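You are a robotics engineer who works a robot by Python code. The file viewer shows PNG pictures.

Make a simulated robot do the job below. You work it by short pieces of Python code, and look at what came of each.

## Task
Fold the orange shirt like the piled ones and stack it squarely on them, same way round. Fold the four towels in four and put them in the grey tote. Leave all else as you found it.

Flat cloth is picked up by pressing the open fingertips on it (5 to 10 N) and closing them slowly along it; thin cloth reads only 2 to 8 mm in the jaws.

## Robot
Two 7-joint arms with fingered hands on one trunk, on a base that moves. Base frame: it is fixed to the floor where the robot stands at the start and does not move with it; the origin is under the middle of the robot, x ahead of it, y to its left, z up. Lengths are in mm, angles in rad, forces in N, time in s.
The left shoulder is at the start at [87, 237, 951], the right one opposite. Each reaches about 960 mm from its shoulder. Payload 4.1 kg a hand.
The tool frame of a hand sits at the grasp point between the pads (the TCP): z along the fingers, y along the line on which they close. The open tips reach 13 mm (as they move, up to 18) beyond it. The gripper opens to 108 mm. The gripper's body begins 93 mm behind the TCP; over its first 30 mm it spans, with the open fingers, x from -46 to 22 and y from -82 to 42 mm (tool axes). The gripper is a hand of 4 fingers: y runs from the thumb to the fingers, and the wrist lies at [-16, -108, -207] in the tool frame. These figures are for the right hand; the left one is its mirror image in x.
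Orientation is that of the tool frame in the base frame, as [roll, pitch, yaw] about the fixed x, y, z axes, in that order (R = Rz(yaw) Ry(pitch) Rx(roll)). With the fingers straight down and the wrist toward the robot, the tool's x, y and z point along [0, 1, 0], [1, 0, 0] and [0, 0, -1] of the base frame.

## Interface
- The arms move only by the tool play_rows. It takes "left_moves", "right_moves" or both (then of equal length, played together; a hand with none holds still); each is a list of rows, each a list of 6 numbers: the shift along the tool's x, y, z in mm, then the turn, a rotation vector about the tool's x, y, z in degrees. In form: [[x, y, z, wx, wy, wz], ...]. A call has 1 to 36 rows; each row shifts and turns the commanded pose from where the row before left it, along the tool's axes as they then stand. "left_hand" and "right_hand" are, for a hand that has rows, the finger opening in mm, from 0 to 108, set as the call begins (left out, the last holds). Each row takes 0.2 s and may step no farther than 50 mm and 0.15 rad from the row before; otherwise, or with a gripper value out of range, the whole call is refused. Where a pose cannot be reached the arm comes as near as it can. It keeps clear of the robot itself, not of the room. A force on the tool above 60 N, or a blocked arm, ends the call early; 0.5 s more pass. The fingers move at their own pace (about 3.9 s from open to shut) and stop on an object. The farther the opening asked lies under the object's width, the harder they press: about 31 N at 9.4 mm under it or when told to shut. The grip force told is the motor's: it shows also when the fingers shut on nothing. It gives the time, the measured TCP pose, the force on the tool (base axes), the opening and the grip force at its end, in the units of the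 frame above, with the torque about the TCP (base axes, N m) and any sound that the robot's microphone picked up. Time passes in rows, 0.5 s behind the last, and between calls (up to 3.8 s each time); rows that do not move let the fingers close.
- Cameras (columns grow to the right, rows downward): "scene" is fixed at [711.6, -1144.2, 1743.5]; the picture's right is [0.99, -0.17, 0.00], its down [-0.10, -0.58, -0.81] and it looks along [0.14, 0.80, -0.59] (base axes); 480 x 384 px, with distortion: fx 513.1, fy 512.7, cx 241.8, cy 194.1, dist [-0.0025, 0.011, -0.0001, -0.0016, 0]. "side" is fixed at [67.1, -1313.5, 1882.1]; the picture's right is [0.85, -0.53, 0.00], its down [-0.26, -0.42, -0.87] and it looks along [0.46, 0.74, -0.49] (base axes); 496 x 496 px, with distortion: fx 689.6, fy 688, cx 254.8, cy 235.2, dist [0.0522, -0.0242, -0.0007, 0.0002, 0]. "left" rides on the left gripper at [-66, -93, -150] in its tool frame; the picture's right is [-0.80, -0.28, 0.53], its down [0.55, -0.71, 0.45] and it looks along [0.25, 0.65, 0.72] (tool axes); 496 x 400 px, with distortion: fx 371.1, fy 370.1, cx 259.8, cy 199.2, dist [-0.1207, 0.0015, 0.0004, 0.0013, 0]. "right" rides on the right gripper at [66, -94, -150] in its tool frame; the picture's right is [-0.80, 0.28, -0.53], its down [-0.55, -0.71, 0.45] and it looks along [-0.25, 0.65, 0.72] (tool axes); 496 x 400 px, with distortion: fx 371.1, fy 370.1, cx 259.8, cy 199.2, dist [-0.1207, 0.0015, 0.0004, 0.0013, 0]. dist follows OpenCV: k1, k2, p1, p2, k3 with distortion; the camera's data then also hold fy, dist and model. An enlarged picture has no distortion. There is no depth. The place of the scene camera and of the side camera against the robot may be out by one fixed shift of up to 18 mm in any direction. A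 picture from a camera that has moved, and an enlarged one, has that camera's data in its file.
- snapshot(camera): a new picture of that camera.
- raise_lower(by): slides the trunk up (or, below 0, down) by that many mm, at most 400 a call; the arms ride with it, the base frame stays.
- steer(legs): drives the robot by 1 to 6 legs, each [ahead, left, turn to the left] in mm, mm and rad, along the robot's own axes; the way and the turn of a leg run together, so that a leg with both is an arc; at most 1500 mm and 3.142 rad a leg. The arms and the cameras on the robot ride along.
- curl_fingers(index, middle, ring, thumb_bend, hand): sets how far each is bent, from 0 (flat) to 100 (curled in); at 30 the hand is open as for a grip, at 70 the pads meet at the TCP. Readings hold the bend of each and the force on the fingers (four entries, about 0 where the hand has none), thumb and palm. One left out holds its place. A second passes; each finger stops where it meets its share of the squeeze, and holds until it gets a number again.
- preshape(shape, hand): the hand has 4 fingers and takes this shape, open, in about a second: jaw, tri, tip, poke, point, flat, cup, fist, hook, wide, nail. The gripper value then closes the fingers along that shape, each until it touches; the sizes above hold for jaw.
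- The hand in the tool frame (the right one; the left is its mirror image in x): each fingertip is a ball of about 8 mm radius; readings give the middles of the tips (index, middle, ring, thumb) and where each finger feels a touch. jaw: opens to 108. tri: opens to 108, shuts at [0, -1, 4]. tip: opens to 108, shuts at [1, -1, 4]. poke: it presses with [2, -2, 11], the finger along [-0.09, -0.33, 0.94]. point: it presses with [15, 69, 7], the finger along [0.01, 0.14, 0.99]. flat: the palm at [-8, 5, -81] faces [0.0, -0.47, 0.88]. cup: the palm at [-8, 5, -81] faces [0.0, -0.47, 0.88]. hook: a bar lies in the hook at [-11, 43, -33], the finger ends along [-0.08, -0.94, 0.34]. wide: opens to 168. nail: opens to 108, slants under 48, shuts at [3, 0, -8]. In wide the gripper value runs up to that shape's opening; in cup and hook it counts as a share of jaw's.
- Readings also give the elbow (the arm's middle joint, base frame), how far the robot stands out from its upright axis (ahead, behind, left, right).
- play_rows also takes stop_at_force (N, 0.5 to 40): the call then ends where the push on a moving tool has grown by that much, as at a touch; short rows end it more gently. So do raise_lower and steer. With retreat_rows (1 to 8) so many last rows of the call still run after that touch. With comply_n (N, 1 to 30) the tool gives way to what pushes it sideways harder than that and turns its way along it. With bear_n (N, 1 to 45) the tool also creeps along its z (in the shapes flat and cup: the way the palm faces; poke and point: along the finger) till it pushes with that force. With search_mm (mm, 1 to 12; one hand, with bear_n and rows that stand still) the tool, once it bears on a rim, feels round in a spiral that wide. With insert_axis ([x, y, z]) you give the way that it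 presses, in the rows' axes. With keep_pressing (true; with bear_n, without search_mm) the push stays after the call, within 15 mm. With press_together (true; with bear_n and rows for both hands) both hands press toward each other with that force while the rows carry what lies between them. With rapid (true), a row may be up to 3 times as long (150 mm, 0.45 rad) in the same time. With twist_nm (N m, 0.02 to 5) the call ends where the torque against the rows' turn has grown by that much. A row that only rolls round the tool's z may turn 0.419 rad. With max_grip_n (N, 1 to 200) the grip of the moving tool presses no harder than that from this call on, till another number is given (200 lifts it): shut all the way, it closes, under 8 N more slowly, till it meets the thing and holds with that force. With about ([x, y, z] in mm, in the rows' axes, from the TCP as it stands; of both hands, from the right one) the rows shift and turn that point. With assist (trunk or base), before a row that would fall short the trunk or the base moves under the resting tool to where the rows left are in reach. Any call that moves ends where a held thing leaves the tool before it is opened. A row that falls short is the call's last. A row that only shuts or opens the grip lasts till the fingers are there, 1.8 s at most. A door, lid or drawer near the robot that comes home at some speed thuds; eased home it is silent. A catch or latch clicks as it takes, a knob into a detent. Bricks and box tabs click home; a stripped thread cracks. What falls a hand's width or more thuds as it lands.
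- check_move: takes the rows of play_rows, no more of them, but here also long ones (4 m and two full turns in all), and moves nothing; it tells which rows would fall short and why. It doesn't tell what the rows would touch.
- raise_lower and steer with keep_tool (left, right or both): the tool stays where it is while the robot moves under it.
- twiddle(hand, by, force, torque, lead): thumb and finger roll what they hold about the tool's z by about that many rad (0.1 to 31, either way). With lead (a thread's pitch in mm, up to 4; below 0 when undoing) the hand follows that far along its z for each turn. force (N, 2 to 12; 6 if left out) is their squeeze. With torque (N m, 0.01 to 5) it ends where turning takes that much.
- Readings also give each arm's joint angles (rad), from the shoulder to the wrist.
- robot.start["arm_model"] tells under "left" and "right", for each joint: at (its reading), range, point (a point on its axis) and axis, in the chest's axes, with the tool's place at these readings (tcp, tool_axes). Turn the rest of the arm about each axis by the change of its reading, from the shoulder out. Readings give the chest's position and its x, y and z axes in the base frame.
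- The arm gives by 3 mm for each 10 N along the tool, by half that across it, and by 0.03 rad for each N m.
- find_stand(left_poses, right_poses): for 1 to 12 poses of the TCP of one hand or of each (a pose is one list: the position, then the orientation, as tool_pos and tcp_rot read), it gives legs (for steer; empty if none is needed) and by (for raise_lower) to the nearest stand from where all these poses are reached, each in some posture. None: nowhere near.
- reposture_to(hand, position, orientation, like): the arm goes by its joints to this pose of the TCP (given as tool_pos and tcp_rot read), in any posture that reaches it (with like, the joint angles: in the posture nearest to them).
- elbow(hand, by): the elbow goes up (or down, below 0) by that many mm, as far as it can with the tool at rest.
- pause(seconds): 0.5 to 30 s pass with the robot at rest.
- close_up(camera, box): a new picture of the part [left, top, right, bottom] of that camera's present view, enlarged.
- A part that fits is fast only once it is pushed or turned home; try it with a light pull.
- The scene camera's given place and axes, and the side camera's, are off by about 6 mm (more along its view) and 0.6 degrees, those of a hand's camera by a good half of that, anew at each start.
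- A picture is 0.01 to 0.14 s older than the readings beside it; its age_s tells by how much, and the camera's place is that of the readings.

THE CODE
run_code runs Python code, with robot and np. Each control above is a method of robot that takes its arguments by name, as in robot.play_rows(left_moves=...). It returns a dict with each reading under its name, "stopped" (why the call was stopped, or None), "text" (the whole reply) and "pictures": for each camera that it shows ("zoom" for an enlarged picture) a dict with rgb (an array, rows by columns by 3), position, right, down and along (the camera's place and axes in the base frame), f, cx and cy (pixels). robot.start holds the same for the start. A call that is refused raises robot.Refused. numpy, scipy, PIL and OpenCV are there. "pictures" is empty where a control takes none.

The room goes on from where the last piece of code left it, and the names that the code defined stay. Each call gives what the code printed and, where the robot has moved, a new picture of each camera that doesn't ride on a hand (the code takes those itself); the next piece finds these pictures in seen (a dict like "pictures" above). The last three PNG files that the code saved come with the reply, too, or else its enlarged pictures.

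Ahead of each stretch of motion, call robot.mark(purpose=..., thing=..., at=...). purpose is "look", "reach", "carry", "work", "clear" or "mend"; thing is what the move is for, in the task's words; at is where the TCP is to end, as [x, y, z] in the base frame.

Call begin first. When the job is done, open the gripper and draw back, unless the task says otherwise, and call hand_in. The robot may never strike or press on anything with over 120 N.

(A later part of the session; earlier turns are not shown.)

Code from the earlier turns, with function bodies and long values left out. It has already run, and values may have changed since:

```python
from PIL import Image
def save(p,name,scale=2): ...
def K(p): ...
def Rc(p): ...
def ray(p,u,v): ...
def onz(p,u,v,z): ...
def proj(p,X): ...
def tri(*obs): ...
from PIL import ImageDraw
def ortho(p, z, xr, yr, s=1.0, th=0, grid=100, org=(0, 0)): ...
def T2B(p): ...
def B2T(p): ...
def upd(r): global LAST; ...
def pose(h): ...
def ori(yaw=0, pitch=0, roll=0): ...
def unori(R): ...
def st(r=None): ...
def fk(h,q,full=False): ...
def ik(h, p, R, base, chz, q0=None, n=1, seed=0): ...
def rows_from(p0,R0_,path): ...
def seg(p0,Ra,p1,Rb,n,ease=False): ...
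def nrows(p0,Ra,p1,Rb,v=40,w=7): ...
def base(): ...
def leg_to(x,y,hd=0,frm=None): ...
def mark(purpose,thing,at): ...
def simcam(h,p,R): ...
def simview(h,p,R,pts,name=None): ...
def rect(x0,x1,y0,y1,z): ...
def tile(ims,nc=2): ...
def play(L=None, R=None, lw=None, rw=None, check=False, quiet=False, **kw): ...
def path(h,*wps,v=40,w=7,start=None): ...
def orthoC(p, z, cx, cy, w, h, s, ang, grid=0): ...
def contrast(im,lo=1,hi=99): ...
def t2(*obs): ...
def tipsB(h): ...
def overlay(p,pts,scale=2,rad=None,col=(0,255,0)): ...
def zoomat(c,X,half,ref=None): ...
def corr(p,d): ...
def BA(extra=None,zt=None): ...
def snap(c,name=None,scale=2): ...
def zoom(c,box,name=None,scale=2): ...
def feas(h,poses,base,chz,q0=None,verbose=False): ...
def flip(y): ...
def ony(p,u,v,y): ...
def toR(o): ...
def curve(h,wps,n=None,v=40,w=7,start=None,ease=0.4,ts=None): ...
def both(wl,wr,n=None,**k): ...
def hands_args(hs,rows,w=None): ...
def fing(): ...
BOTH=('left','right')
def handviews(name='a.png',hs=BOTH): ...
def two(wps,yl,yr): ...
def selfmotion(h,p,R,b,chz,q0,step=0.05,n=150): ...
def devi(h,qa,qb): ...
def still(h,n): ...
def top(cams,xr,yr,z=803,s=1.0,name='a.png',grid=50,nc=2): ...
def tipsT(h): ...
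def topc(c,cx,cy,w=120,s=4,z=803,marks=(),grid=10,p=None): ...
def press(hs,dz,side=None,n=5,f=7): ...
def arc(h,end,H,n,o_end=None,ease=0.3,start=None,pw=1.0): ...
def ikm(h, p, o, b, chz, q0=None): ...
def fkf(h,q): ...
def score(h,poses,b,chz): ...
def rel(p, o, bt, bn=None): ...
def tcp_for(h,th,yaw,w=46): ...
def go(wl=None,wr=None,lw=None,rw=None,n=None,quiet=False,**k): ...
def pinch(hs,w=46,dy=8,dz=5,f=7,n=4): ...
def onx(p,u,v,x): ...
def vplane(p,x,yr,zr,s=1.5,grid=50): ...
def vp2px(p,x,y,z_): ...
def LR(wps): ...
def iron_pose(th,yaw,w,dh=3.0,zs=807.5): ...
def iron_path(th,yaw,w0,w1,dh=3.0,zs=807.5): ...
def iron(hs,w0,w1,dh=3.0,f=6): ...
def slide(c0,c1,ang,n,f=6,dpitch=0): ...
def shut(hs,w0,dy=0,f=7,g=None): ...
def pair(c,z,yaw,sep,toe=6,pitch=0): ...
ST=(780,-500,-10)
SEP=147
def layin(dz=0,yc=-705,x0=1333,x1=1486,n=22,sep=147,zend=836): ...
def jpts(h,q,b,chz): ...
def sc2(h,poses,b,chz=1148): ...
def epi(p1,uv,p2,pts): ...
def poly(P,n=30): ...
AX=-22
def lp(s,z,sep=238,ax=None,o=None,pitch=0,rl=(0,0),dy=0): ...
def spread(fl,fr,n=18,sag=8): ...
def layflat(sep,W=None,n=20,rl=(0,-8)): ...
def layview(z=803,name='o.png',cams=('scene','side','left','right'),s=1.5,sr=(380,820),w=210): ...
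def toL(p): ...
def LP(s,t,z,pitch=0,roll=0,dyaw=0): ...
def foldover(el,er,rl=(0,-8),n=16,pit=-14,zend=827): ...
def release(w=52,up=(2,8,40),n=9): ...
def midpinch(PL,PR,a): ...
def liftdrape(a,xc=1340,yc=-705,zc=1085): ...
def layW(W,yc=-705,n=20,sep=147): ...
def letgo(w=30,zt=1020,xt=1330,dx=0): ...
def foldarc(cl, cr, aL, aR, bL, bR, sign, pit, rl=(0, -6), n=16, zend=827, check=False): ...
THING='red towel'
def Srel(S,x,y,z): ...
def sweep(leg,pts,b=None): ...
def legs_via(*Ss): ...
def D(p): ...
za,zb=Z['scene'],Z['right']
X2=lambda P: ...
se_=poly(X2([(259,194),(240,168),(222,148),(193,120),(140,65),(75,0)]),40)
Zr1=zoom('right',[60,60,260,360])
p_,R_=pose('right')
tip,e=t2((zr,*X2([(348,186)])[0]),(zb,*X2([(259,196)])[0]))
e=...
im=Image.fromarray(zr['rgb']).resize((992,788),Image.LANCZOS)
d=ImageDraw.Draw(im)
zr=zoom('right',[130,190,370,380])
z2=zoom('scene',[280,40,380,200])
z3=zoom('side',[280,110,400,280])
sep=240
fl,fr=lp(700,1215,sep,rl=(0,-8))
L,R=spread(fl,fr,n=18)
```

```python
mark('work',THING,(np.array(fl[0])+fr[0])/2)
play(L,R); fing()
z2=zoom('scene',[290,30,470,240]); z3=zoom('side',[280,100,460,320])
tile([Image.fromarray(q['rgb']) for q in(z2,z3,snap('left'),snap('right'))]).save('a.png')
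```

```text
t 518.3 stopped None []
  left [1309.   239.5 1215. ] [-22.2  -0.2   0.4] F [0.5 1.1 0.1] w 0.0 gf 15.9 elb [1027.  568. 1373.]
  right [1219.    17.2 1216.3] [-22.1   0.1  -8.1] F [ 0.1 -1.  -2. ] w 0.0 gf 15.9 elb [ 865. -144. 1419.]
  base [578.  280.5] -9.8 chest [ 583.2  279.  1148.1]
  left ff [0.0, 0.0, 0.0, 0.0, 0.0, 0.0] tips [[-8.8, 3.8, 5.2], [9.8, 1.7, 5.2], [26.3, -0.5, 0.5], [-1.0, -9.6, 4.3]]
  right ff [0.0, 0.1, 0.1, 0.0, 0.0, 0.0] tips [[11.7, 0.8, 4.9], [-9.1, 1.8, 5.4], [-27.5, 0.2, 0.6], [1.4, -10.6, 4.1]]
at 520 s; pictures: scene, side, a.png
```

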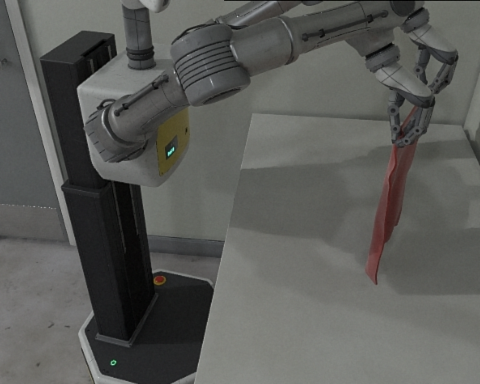

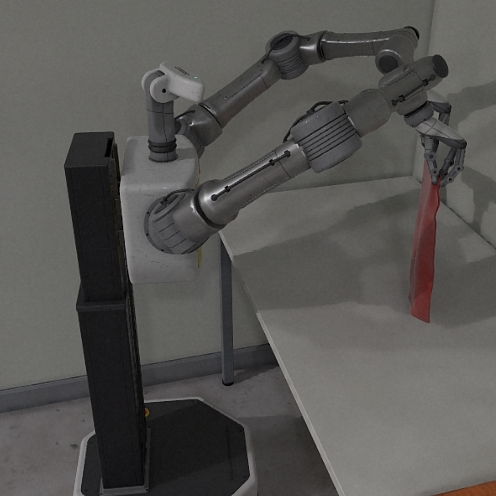

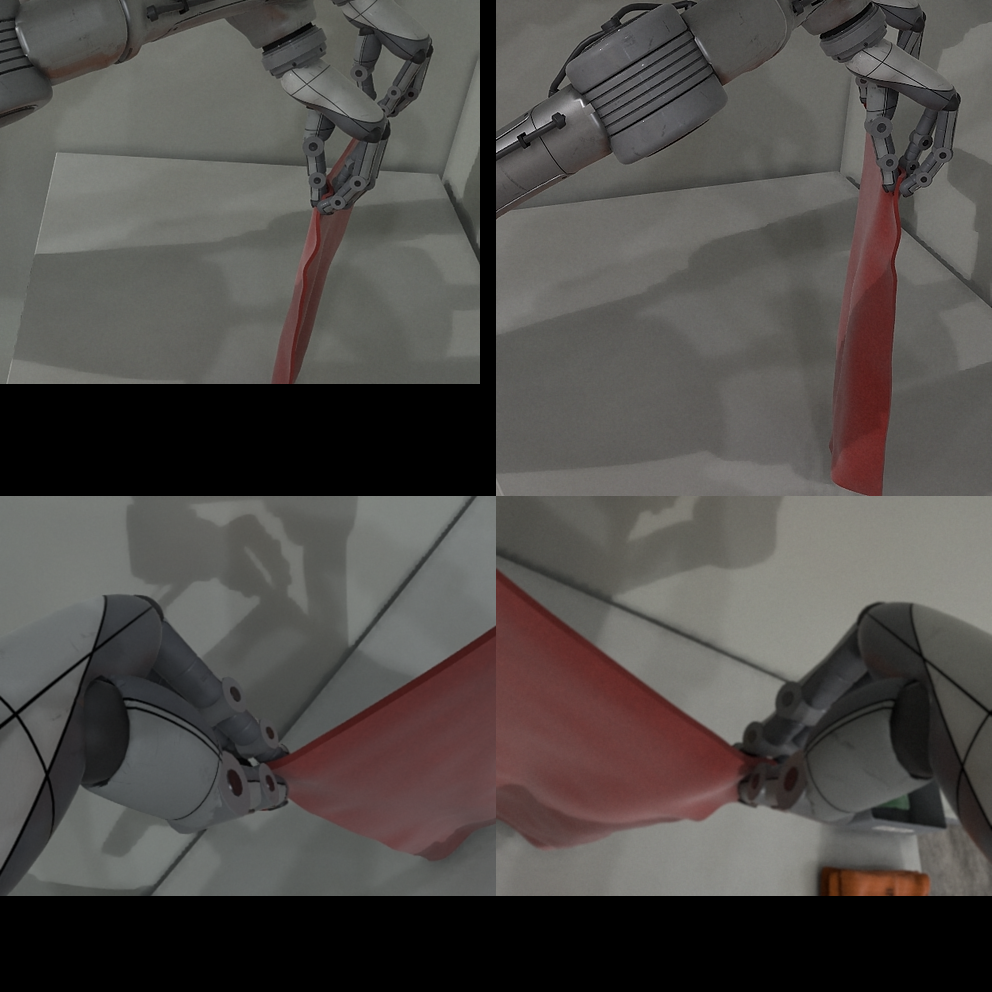

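```python
z1=zoom('left',[170,210,330,340]); z2=zoom('right',[180,210,340,340]); z3=zoom('scene',[375,100,445,170]); z4=zoom('side',[405,140,475,210])
tile([Image.fromarray(q['rgb']) for q in(z1,z2,z3,z4)]).save('a.png')
```

```text
at 522 s; pictures: a.png
```

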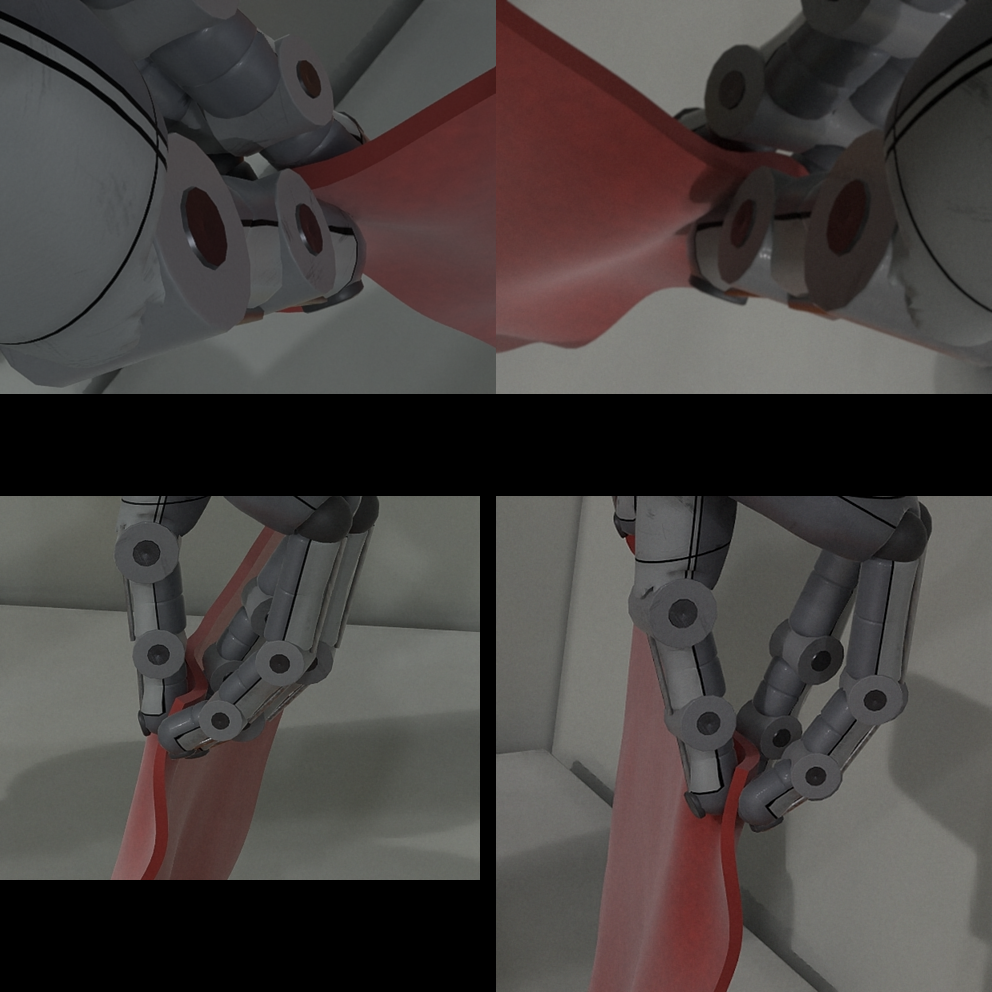

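```python
layflat(240); layview()
```

```text
t 526.9 stopped None []
  left [1082.6  330.8  934.7] [-22.    0.2  -0.1] F [ 0.  -0.5 -1.4] w 0.0 gf 15.7 elb [1017.  670. 1314.]
  right [993.3 109.3 934.1] [-22.1   0.1  -8.2] F [-0.9 -1.1  0.8] w 0.0 gf 15.9 elb [ 943.  -85. 1359.]
  base [578.  280.5] -9.8 chest [ 582.6  280.3 1147.1]
at 527 s; pictures: scene, side, o.png
```

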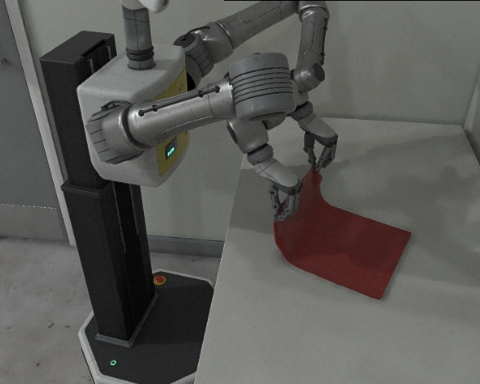

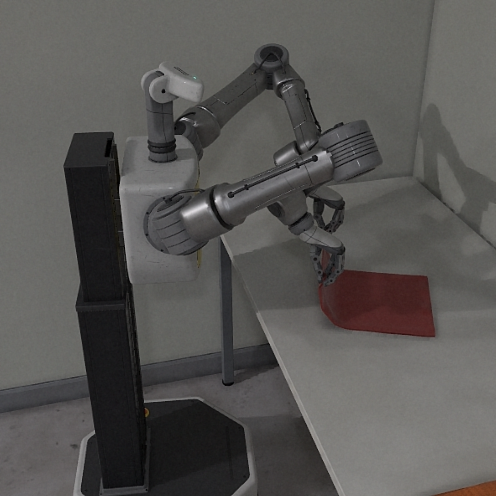

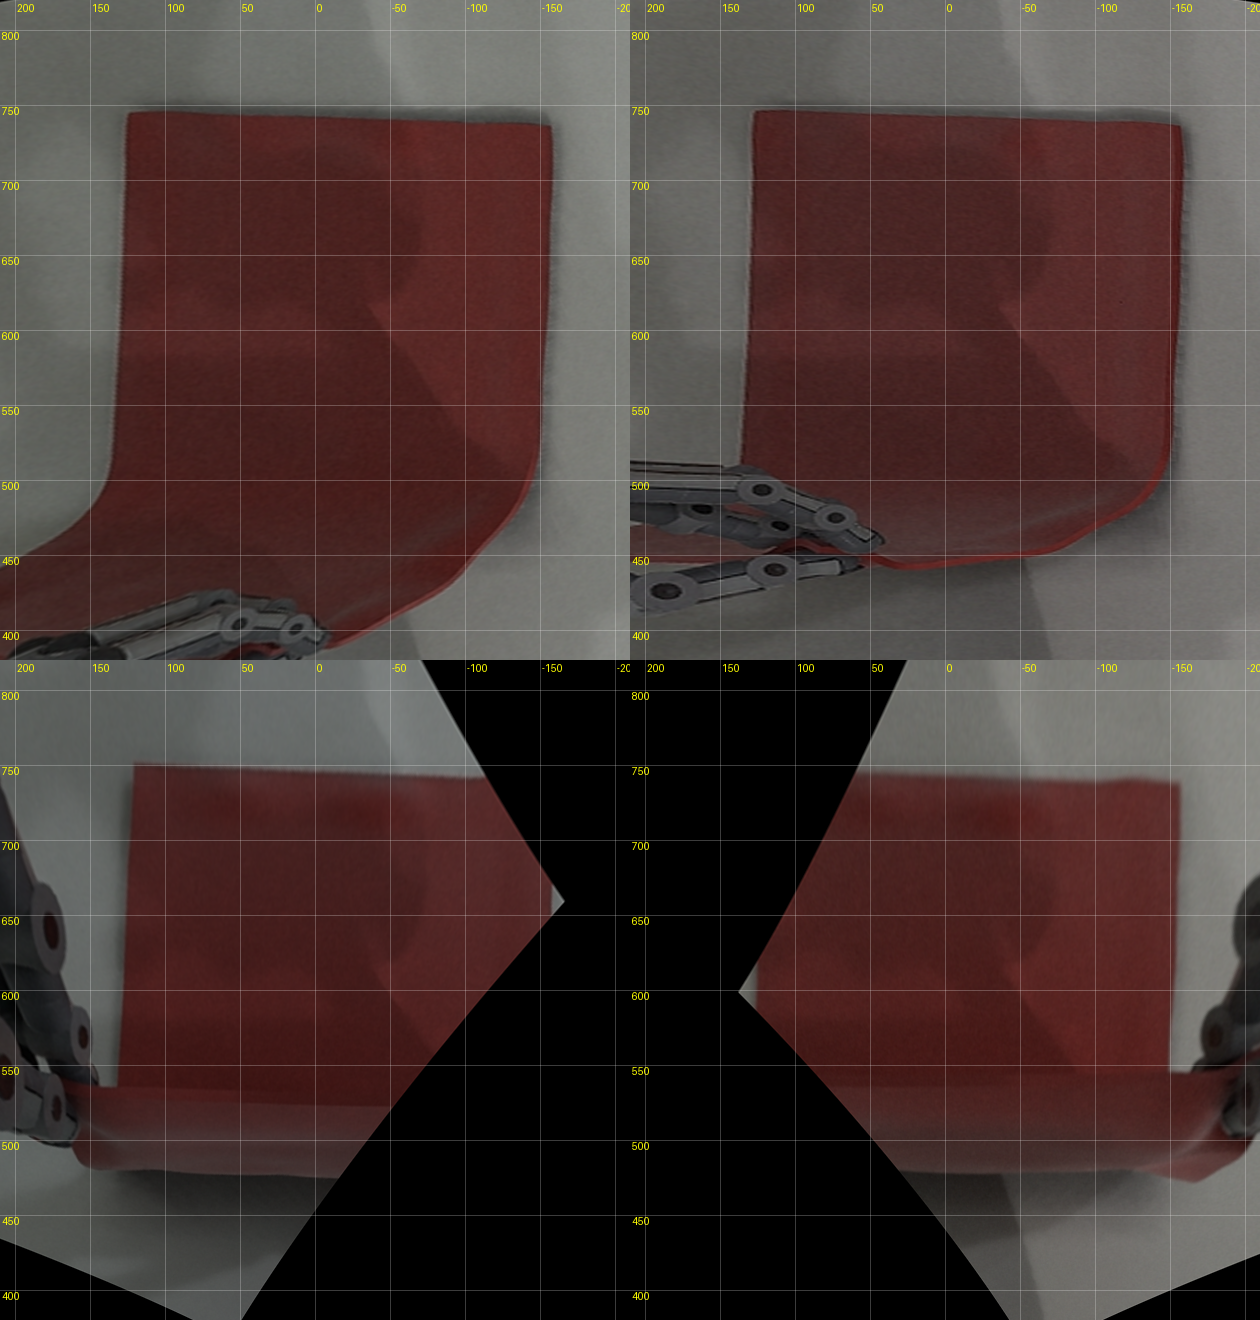

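```python
ims=[]
for c in('scene','side'):
    p=snap(c)
    for h in BOTH:
        uv=proj(p,T2B([pose(h)[0]]))[0]; ims.append(Image.fromarray(zoom(c,[uv[0]-25,uv[1]-25,uv[0]+25,uv[1]+25])['rgb']))
tile(ims).save('a.png')
foldarc((748,123),(737.5,-156),20,20,17,17,-1,-14,rl=(0,-8),check=True)
```

```text
[array([517.8, 114.7, 963.5]), array([615. , 111. , 955.2]), array([682.2, 108.5, 906.9]), array([712.1, 107.3, 856.4]), array([727.4, 106.8, 827. ])] [array([ 508.6, -130.4,  963.5]), array([ 605.8, -134. ,  955.2]), array([ 673. , -136.6,  906.9]), array([ 702.9, -137.7,  856.4]), array([ 718.2, -138.3,  827. ])] [245, 245, 245, 245, 245]
[0.48, 0.54, 0.44, 0.35, 0.3] [0.37, 0.43, 0.52, 0.55, 0.58]
at 527 s; pictures: a.png
```

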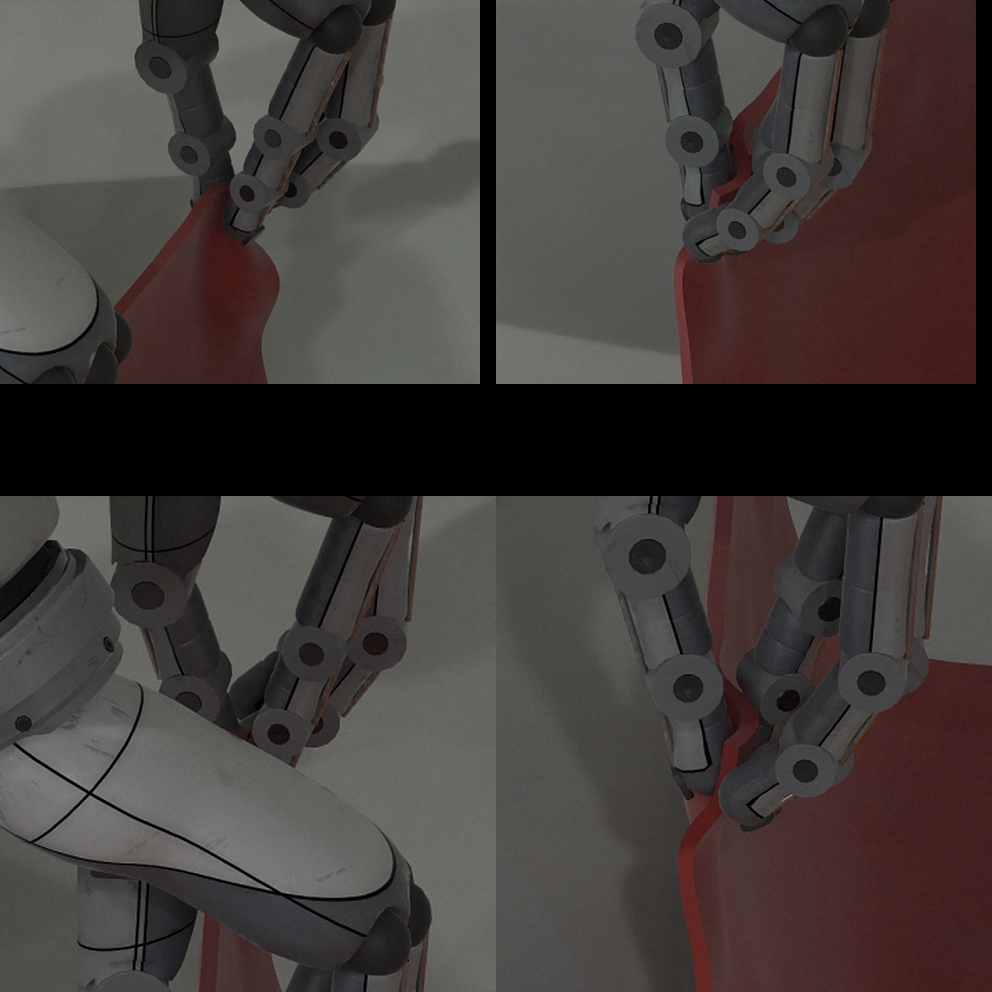

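```python
foldarc((748,123),(737.5,-156),18,19,18,17,-1,-14,rl=(0,-8)); layview(z=806,sr=(480,820),s=1.8,w=190)
```

```text
[array([517.3, 113.7, 965.3]), array([615.7, 110. , 957. ]), array([683.7, 107.4, 908.2]), array([714. , 106.3, 856.9]), array([729.3, 105.7, 827. ])] [array([ 508.4, -130.4,  964.4]), array([ 606.2, -134. ,  956.1]), array([ 673.7, -136.6,  907.6]), array([ 703.8, -137.7,  856.6]), array([ 719.2, -138.3,  827. ])] [244, 244, 244, 244, 244]
t 531.0 stopped None []
  left [1330.7  214.   826.1] [-24.3 -14.4  -0.2] F [-1.8  0.2 -0.4] w 0.0 gf 15.6 elb [1091.  500. 1169.]
  right [1230.9   -8.1  826.9] [-24.2 -13.8  -7.8] F [-1.6  0.6  1.1] w 0.0 gf 16.2 elb [ 959. -153. 1230.]
  base [578.  280.5] -9.8 chest [ 584.2  278.4 1147.2]
at 531 s; pictures: scene, side, o.png
```

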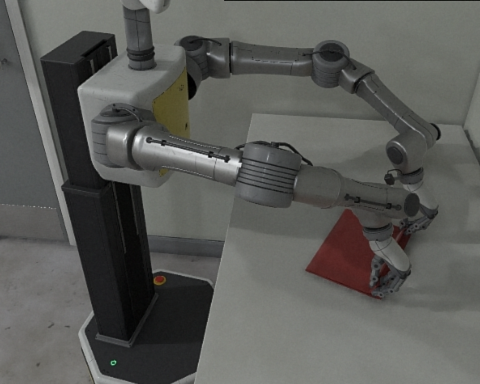

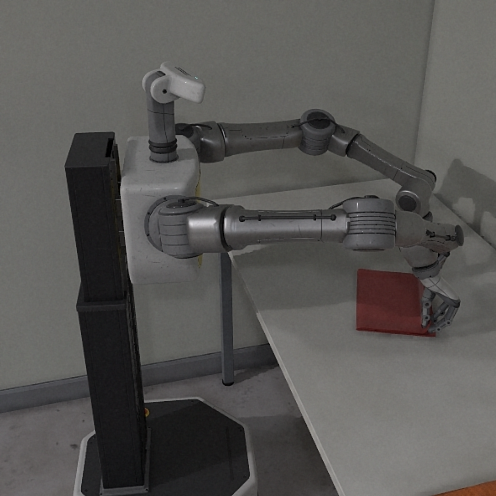

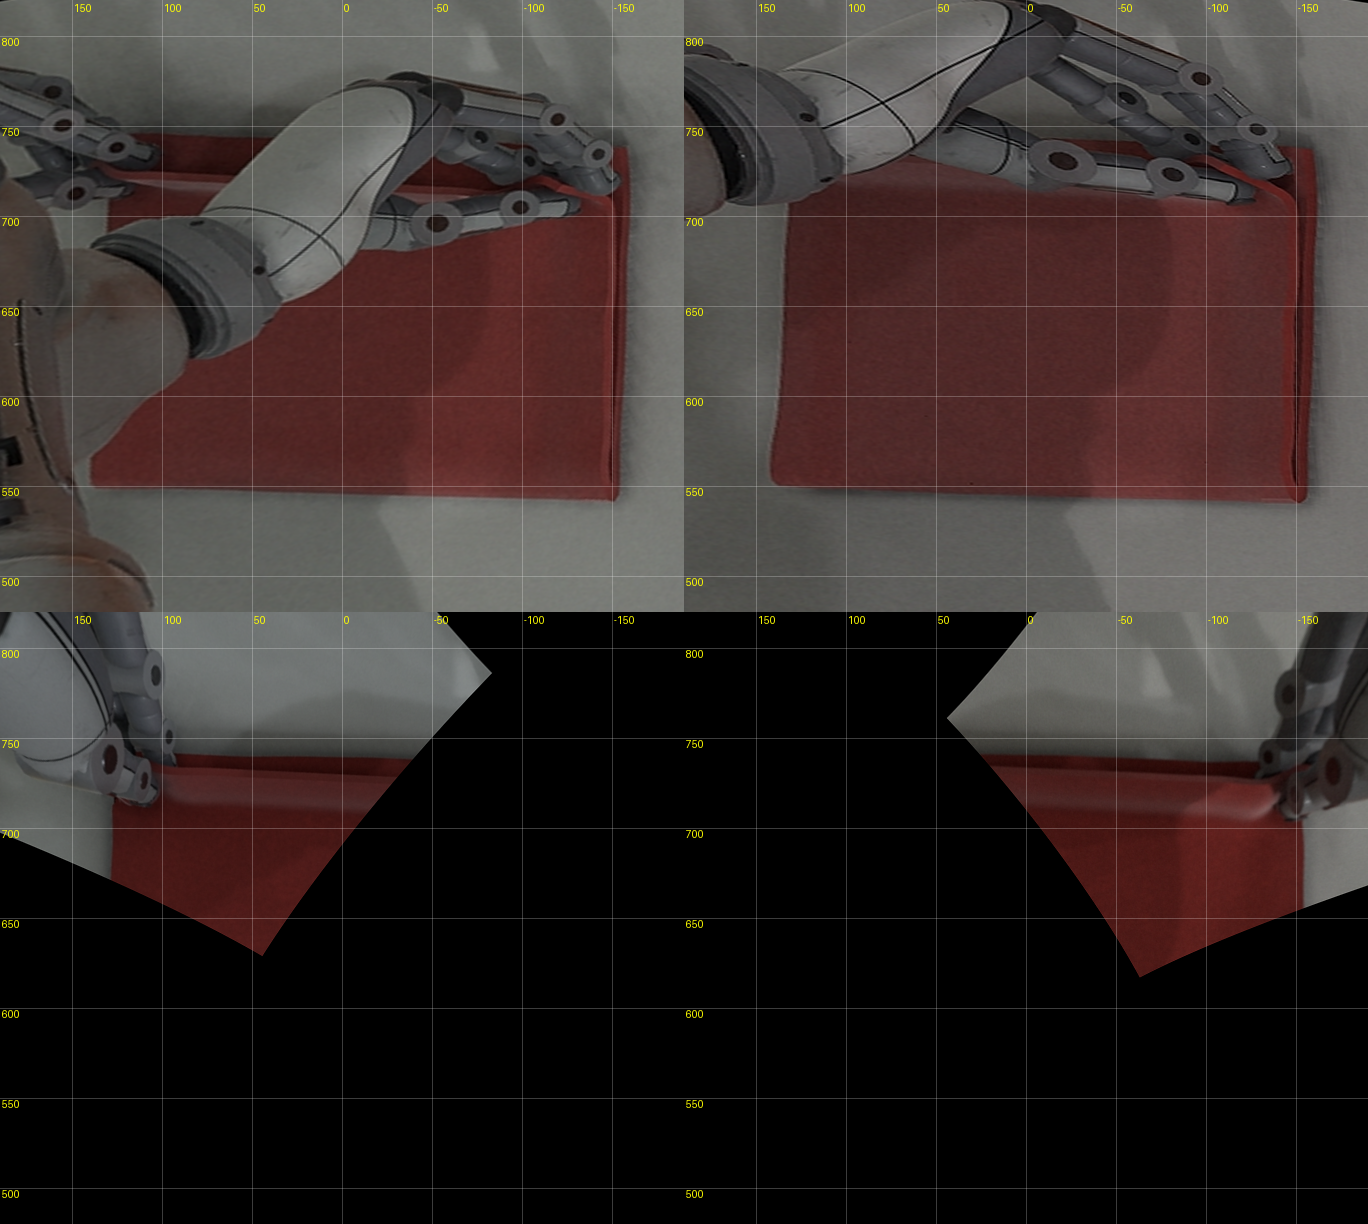

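```python
release(); layview(z=806,sr=(480,820),s=1.8,w=190)
```

```text
t 534.1 stopped None []
  left [1331.1  215.1  866.5] [-24.3 -14.1  -0.1] F [-0.  -0.6 -0.4] w 50.7 gf 0.0 elb [1090.  507. 1193.]
  right [1230.7   -7.3  867.6] [-24.2 -13.6  -7.7] F [-1.5 -0.  -0.8] w 50.3 gf 0.0 elb [ 951. -158. 1253.]
  base [578.  280.6] -9.8 chest [ 583.7  278.7 1147.1]
at 534 s; pictures: scene, side, o.png
```

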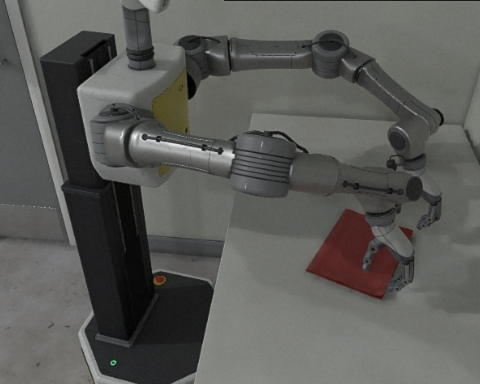

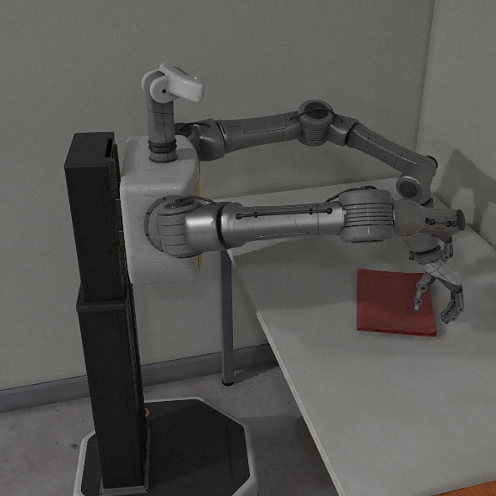

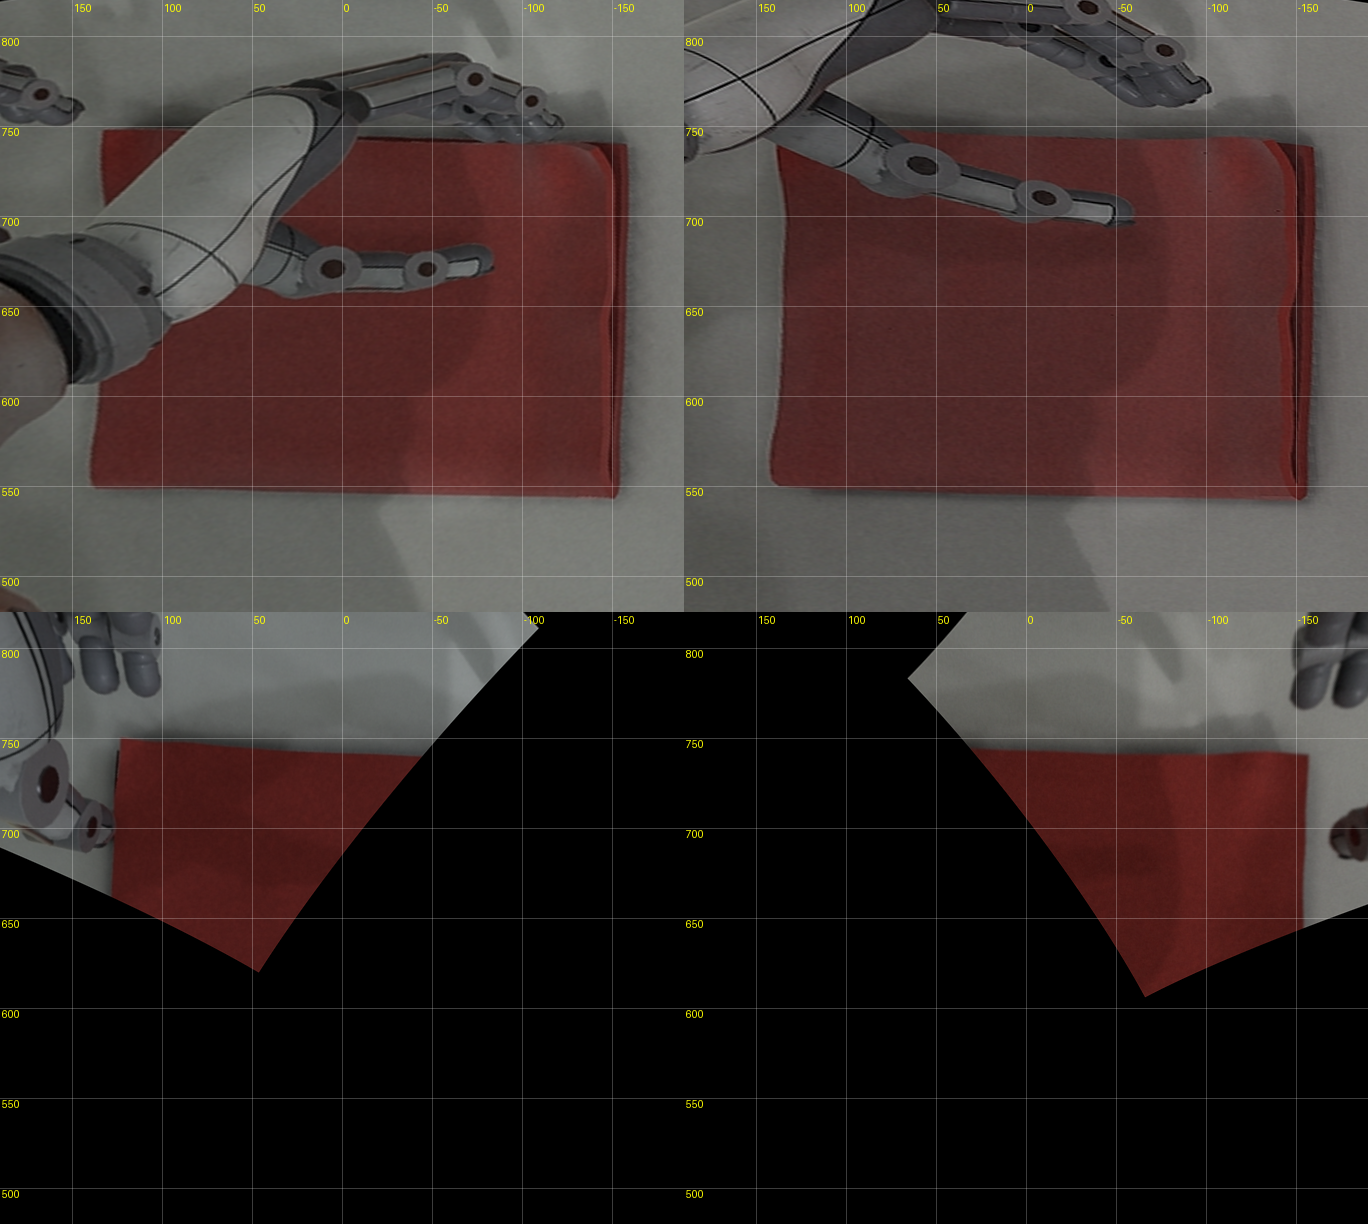

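```python
A2=AX+88
PL=np.array(LP(571,-9,0)[0][:2]); PR=np.array(LP(719,-14.5,0)[0][:2]); print(PL,PR,SEP,np.linalg.norm(PL-PR))
cols=[(-56,-117),(-56,117)]
for S2 in[(770,-90,33),(760,-80,30),(770,-110,33),(780,-120,30)]:
    hl=rel((*PL,895),(A2-6,0),S2); hr=rel((*PR,895),(A2+6,0),S2)
    print(S2,sc2('left',[((*PL,820),(A2-6,0))],S2),sc2('right',[((*PR,820),(A2+6,0)),((*PR,900),(A2+6,0))],S2),sweep(leg_to(*S2),cols).tolist(),sweep(leg_to(*ST,frm=S2),cols,b=S2).tolist(),hl[0].round(),hr[0].round())
```

```text
[1141.55572451  168.28073872] [1276.71859873  107.73945169] 147 148.10216068646687
(770, -90, 33) [(0.35, [1033, 372, 1187], 0.42)] [(0.46, [1339, -319, 1081], 1.02), (0.44, [1346, -320, 1127], 1.08)] [[787.0, 174.0], [659.0, 405.0]] [[794.0, -219.0], [750.0, -23.0]] [1026.  218.  895.] [1084.   82.  895.]
(760, -80, 30) [(0.36, [1045, 370, 1193], 0.44)] [(0.44, [1325, -317, 1104], 1.0), (0.42, [1329, -321, 1156], 1.07)] [[770.0, 174.0], [653.0, 405.0]] [[780.0, -210.0], [748.0, -7.0]] [1030.  227.  895.] [1095.   94.  895.]
(770, -110, 33) [(0.35, [1018, 372, 1181], 0.48)] [(0.46, [1342, -319, 1076], 0.97), (0.45, [1349, -320, 1121], 1.02)] [[787.0, 174.0], [659.0, 405.0]] [[793.0, -239.0], [749.0, -43.0]] [1040.  232.  895.] [1098.   96.  895.]
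(780, -120, 30) [(0.35, [1034, 372, 1187], 0.56)] [(0.46, [1344, -319, 1069], 0.87), (0.45, [1353, -319, 1114], 0.92)] [[790.0, 174.0], [673.0, 405.0]] [[793.0, -250.0], [749.0, -47.0]] [1040.  271.  895.] [1105.  138.  895.]
at 534 s; pictures: none, as the robot has not moved
```

```python
S2=(760,-80,30)
hl=rel((*PL,895),(A2-6,0),S2); hr=rel((*PR,895),(A2+6,0),S2)
L,R=both([hl],[hr],n=10); print([round(float(np.linalg.norm(a_[0]-b_[0]))) for a_,b_ in zip(L,R)],[round(float(np.linalg.norm(a_[0]+a_[1].apply([-66,-93,-150])-b_[0]-b_[1].apply([66,-94,-150])))) for a_,b_ in zip(L,R)])
mark('reach',THING,(*((PL+PR)/2),895))
go([hl],[hr],n=10)
r=robot.steer(legs=[leg_to(*S2)]); st(r)
layview(807,sr=(480,820),s=1.8,w=190)
```

```text
[234, 221, 207, 192, 179, 167, 158, 152, 149, 148] [86, 77, 67, 58, 49, 42, 37, 35, 35, 36]
t 536.6 stopped None []
  left [1029.4  225.5  895. ] [20.4  0.1  0.1] F [1.1 0.3 1.7] w 50.7 gf 0.0 elb [1054.  417. 1320.]
  right [1095.1   92.5  895.3] [32.4 -0.4  0.2] F [-2.  -0.5 -2.2] w 50.3 gf 0.1 elb [ 884. -230. 1280.]
  base [578.  280.6] -9.8 chest [ 582.7  278.  1147.1]
t 539.5 stopped None []
  left [1145.8  164.6  895.1] [59.9  0.1  0.2] F [1.7 1.4 2.6] w 50.7 gf 0.1 elb [1042.  328. 1319.]
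  right [1281.2  104.   895.1] [71.9 -0.4  0.2] F [-1.4 -1.  -2.2] w 50.3 gf 0.0 elb [1323. -279. 1280.]
  base [761.2 -81.8] 29.9 chest [ 767.8  -79.4 1147.1]
at 540 s; pictures: scene, side, o.png
```

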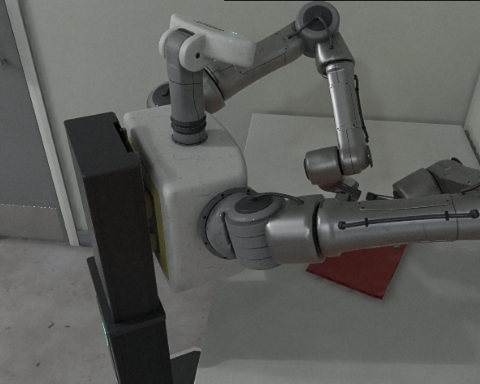

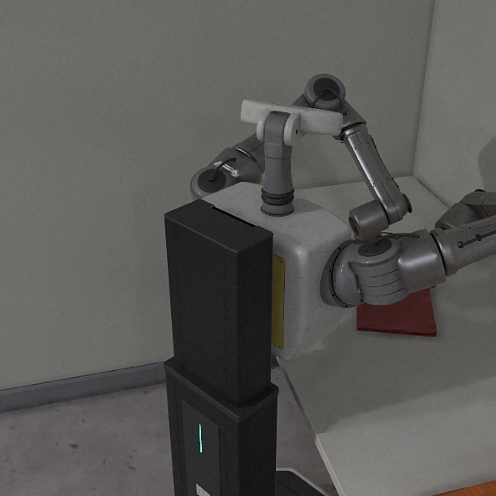

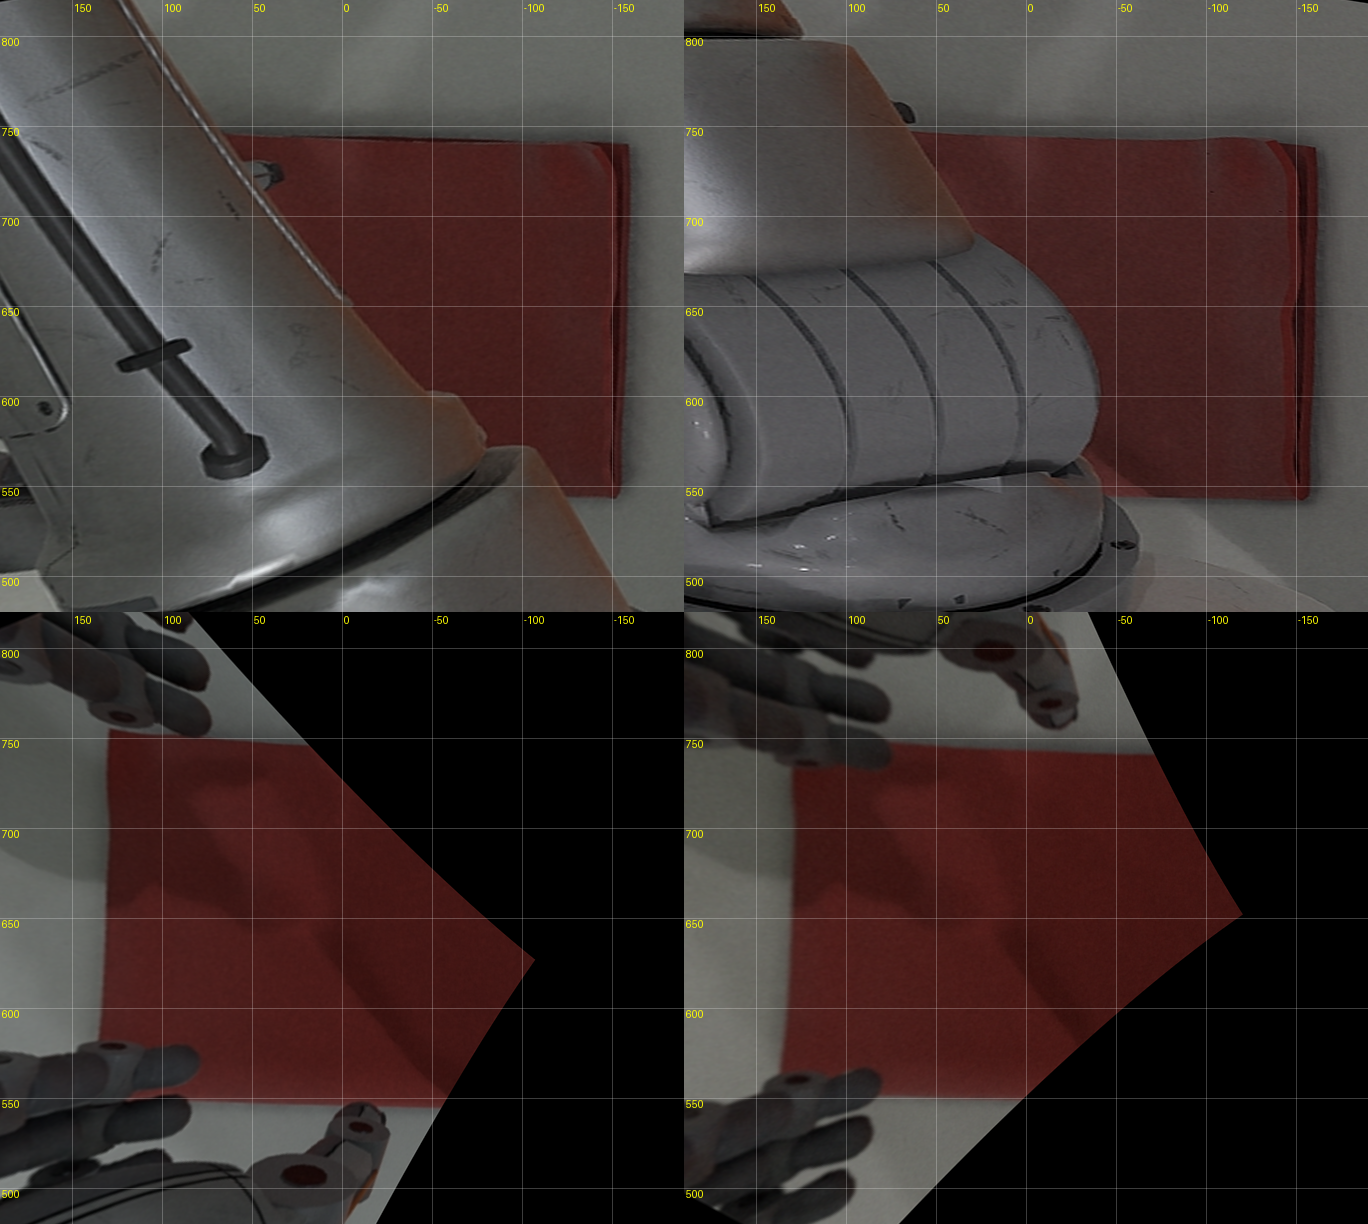

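```python
PL=np.array(LP(572,-8,0)[0][:2]); PR=np.array(LP(719,-13,0)[0][:2])
midpinch(PL,PR,A2)
handviews('a.png')
```

```text
t 541.2 stopped None []
  left [1142.1  169.3  826.3] [59.9 -0.   0.1] F [0.1 0.9 2.8] w 50.7 gf 0.1 elb [1064.  323. 1264.]
  right [1276.5  109.1  826.1] [72.   0.1  0.1] F [-1.6 -0.8  0.7] w 50.3 gf 0.1 elb [1337. -263. 1224.]
  base [761.1 -81.8] 29.9 chest [ 767.6  -78.9 1147.1]
t 542.9 stopped None []
  left [1142.6  169.2  819.6] [59.9  0.1  0.1] F [0.4 0.9 4.1] w 51.8 gf 0.0 elb [1067.  321. 1258.]
  right [1277.   109.7  818.2] [72.   0.3  0.1] F [-1.7 -1.4  4.7] w 53.3 gf 0.1 elb [1339. -261. 1216.]
  base [761.1 -81.8] 29.9 chest [ 766.7  -79.2 1147.1]
t 548.0 stopped None []
  left [1142.7  169.5  820.4] [59.9  0.1  0. ] F [2.4 0.3 7.2] w 0.0 gf 16.1 elb [1066.  322. 1259.]
  right [1275.9  110.3  819.7] [71.9  0.3  0.1] F [-2.7 -0.6  6.9] w 0.0 gf 15.6 elb [1339. -261. 1217.]
  base [761.1 -81.8] 29.9 chest [ 766.3  -79.4 1147.1]
  left ff [0.0, 0.0, 0.0, 0.0, 0.0, 0.1] tips [[-13.4, 1.0, 3.8], [8.7, 4.9, 5.9], [27.2, 0.1, 1.2], [0.5, -13.9, 3.5]]
  right ff [0.0, 0.0, 0.0, 0.1, 0.1, 0.0] tips [[7.8, 3.2, 4.3], [-9.1, 7.8, 5.5], [-26.9, -0.2, 0.4], [-0.5, -15.5, 4.0]]
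at 548 s; pictures: scene, side, a.png
```

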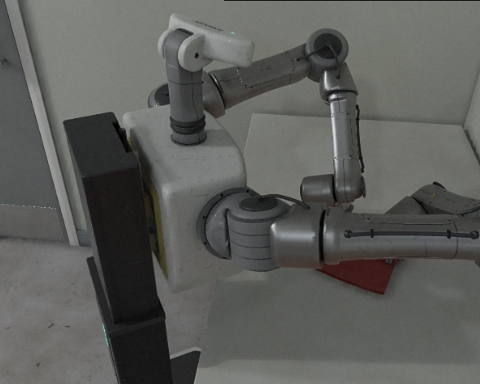

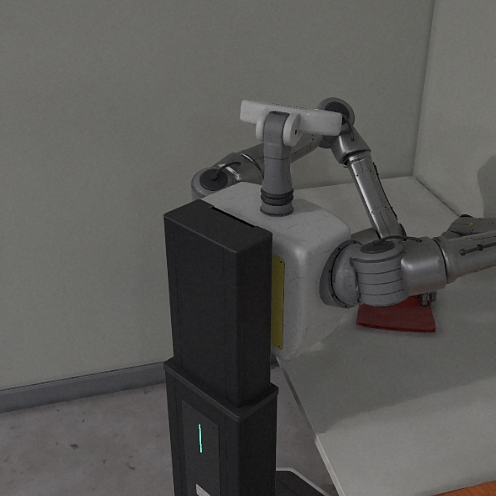

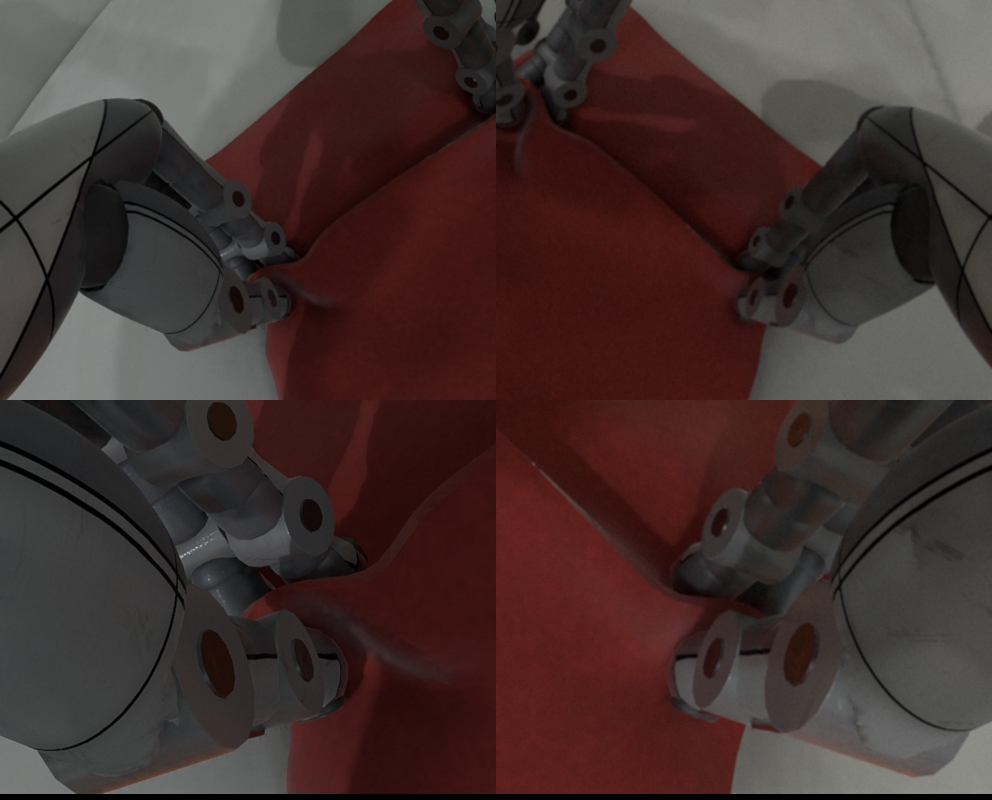

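```python
Wr=[(1470,1092,16),(1505,1042,25),(1504,1021,25),(1488,1008,25),(1445,997,22),(1406,970,18),(1386,933,14),(1366,907,17)]
P=[pair((w[0],-704),w[1],0,147,pitch=w[2]) for w in Wr]
print(score('left',[p[0] for p in P],ST,1148),score('right',[p[1] for p in P],ST,1148))
liftdrape(A2,xc=1400,zc=1120); fing()
handviews('a.png'); zs=zoom('scene',[340,100,480,260],'s.png')
```

```text
[0.43, 0.41, 0.4, 0.4, 0.41, 0.42, 0.42, 0.4] [0.48, 0.61, 0.56, 0.52, 0.54, 0.55, 0.55, 0.42]
t 552.6 stopped None []
  left [1320.4  216.3 1117.8] [34.1  0.2 -0.2] F [ 2.  -1.6  0.8] w 0.0 gf 15.8 elb [ 966.  380. 1385.]
  right [1416.1  104.5 1116.4] [45.9 -0.1 -0.4] F [-2.2 -0.9 -3. ] w 0.0 gf 16.1 elb [1283. -309. 1362.]
  base [761.1 -81.8] 29.9 chest [ 767.8  -78.7 1147. ]
  left ff [0.1, 0.1, 0.0, 0.0, 0.1, 0.0] tips [[-12.8, 1.1, 4.0], [10.8, 5.0, 5.7], [27.3, -0.5, -0.5], [0.3, -13.3, 3.5]]
  right ff [0.0, 0.1, 0.0, 0.0, 0.1, 0.1] tips [[6.8, 3.2, 5.3], [-9.7, 5.9, 5.4], [-26.9, -0.2, 0.4], [0.0, -14.3, 4.2]]
at 553 s; pictures: scene, side, a.png, s.png
```

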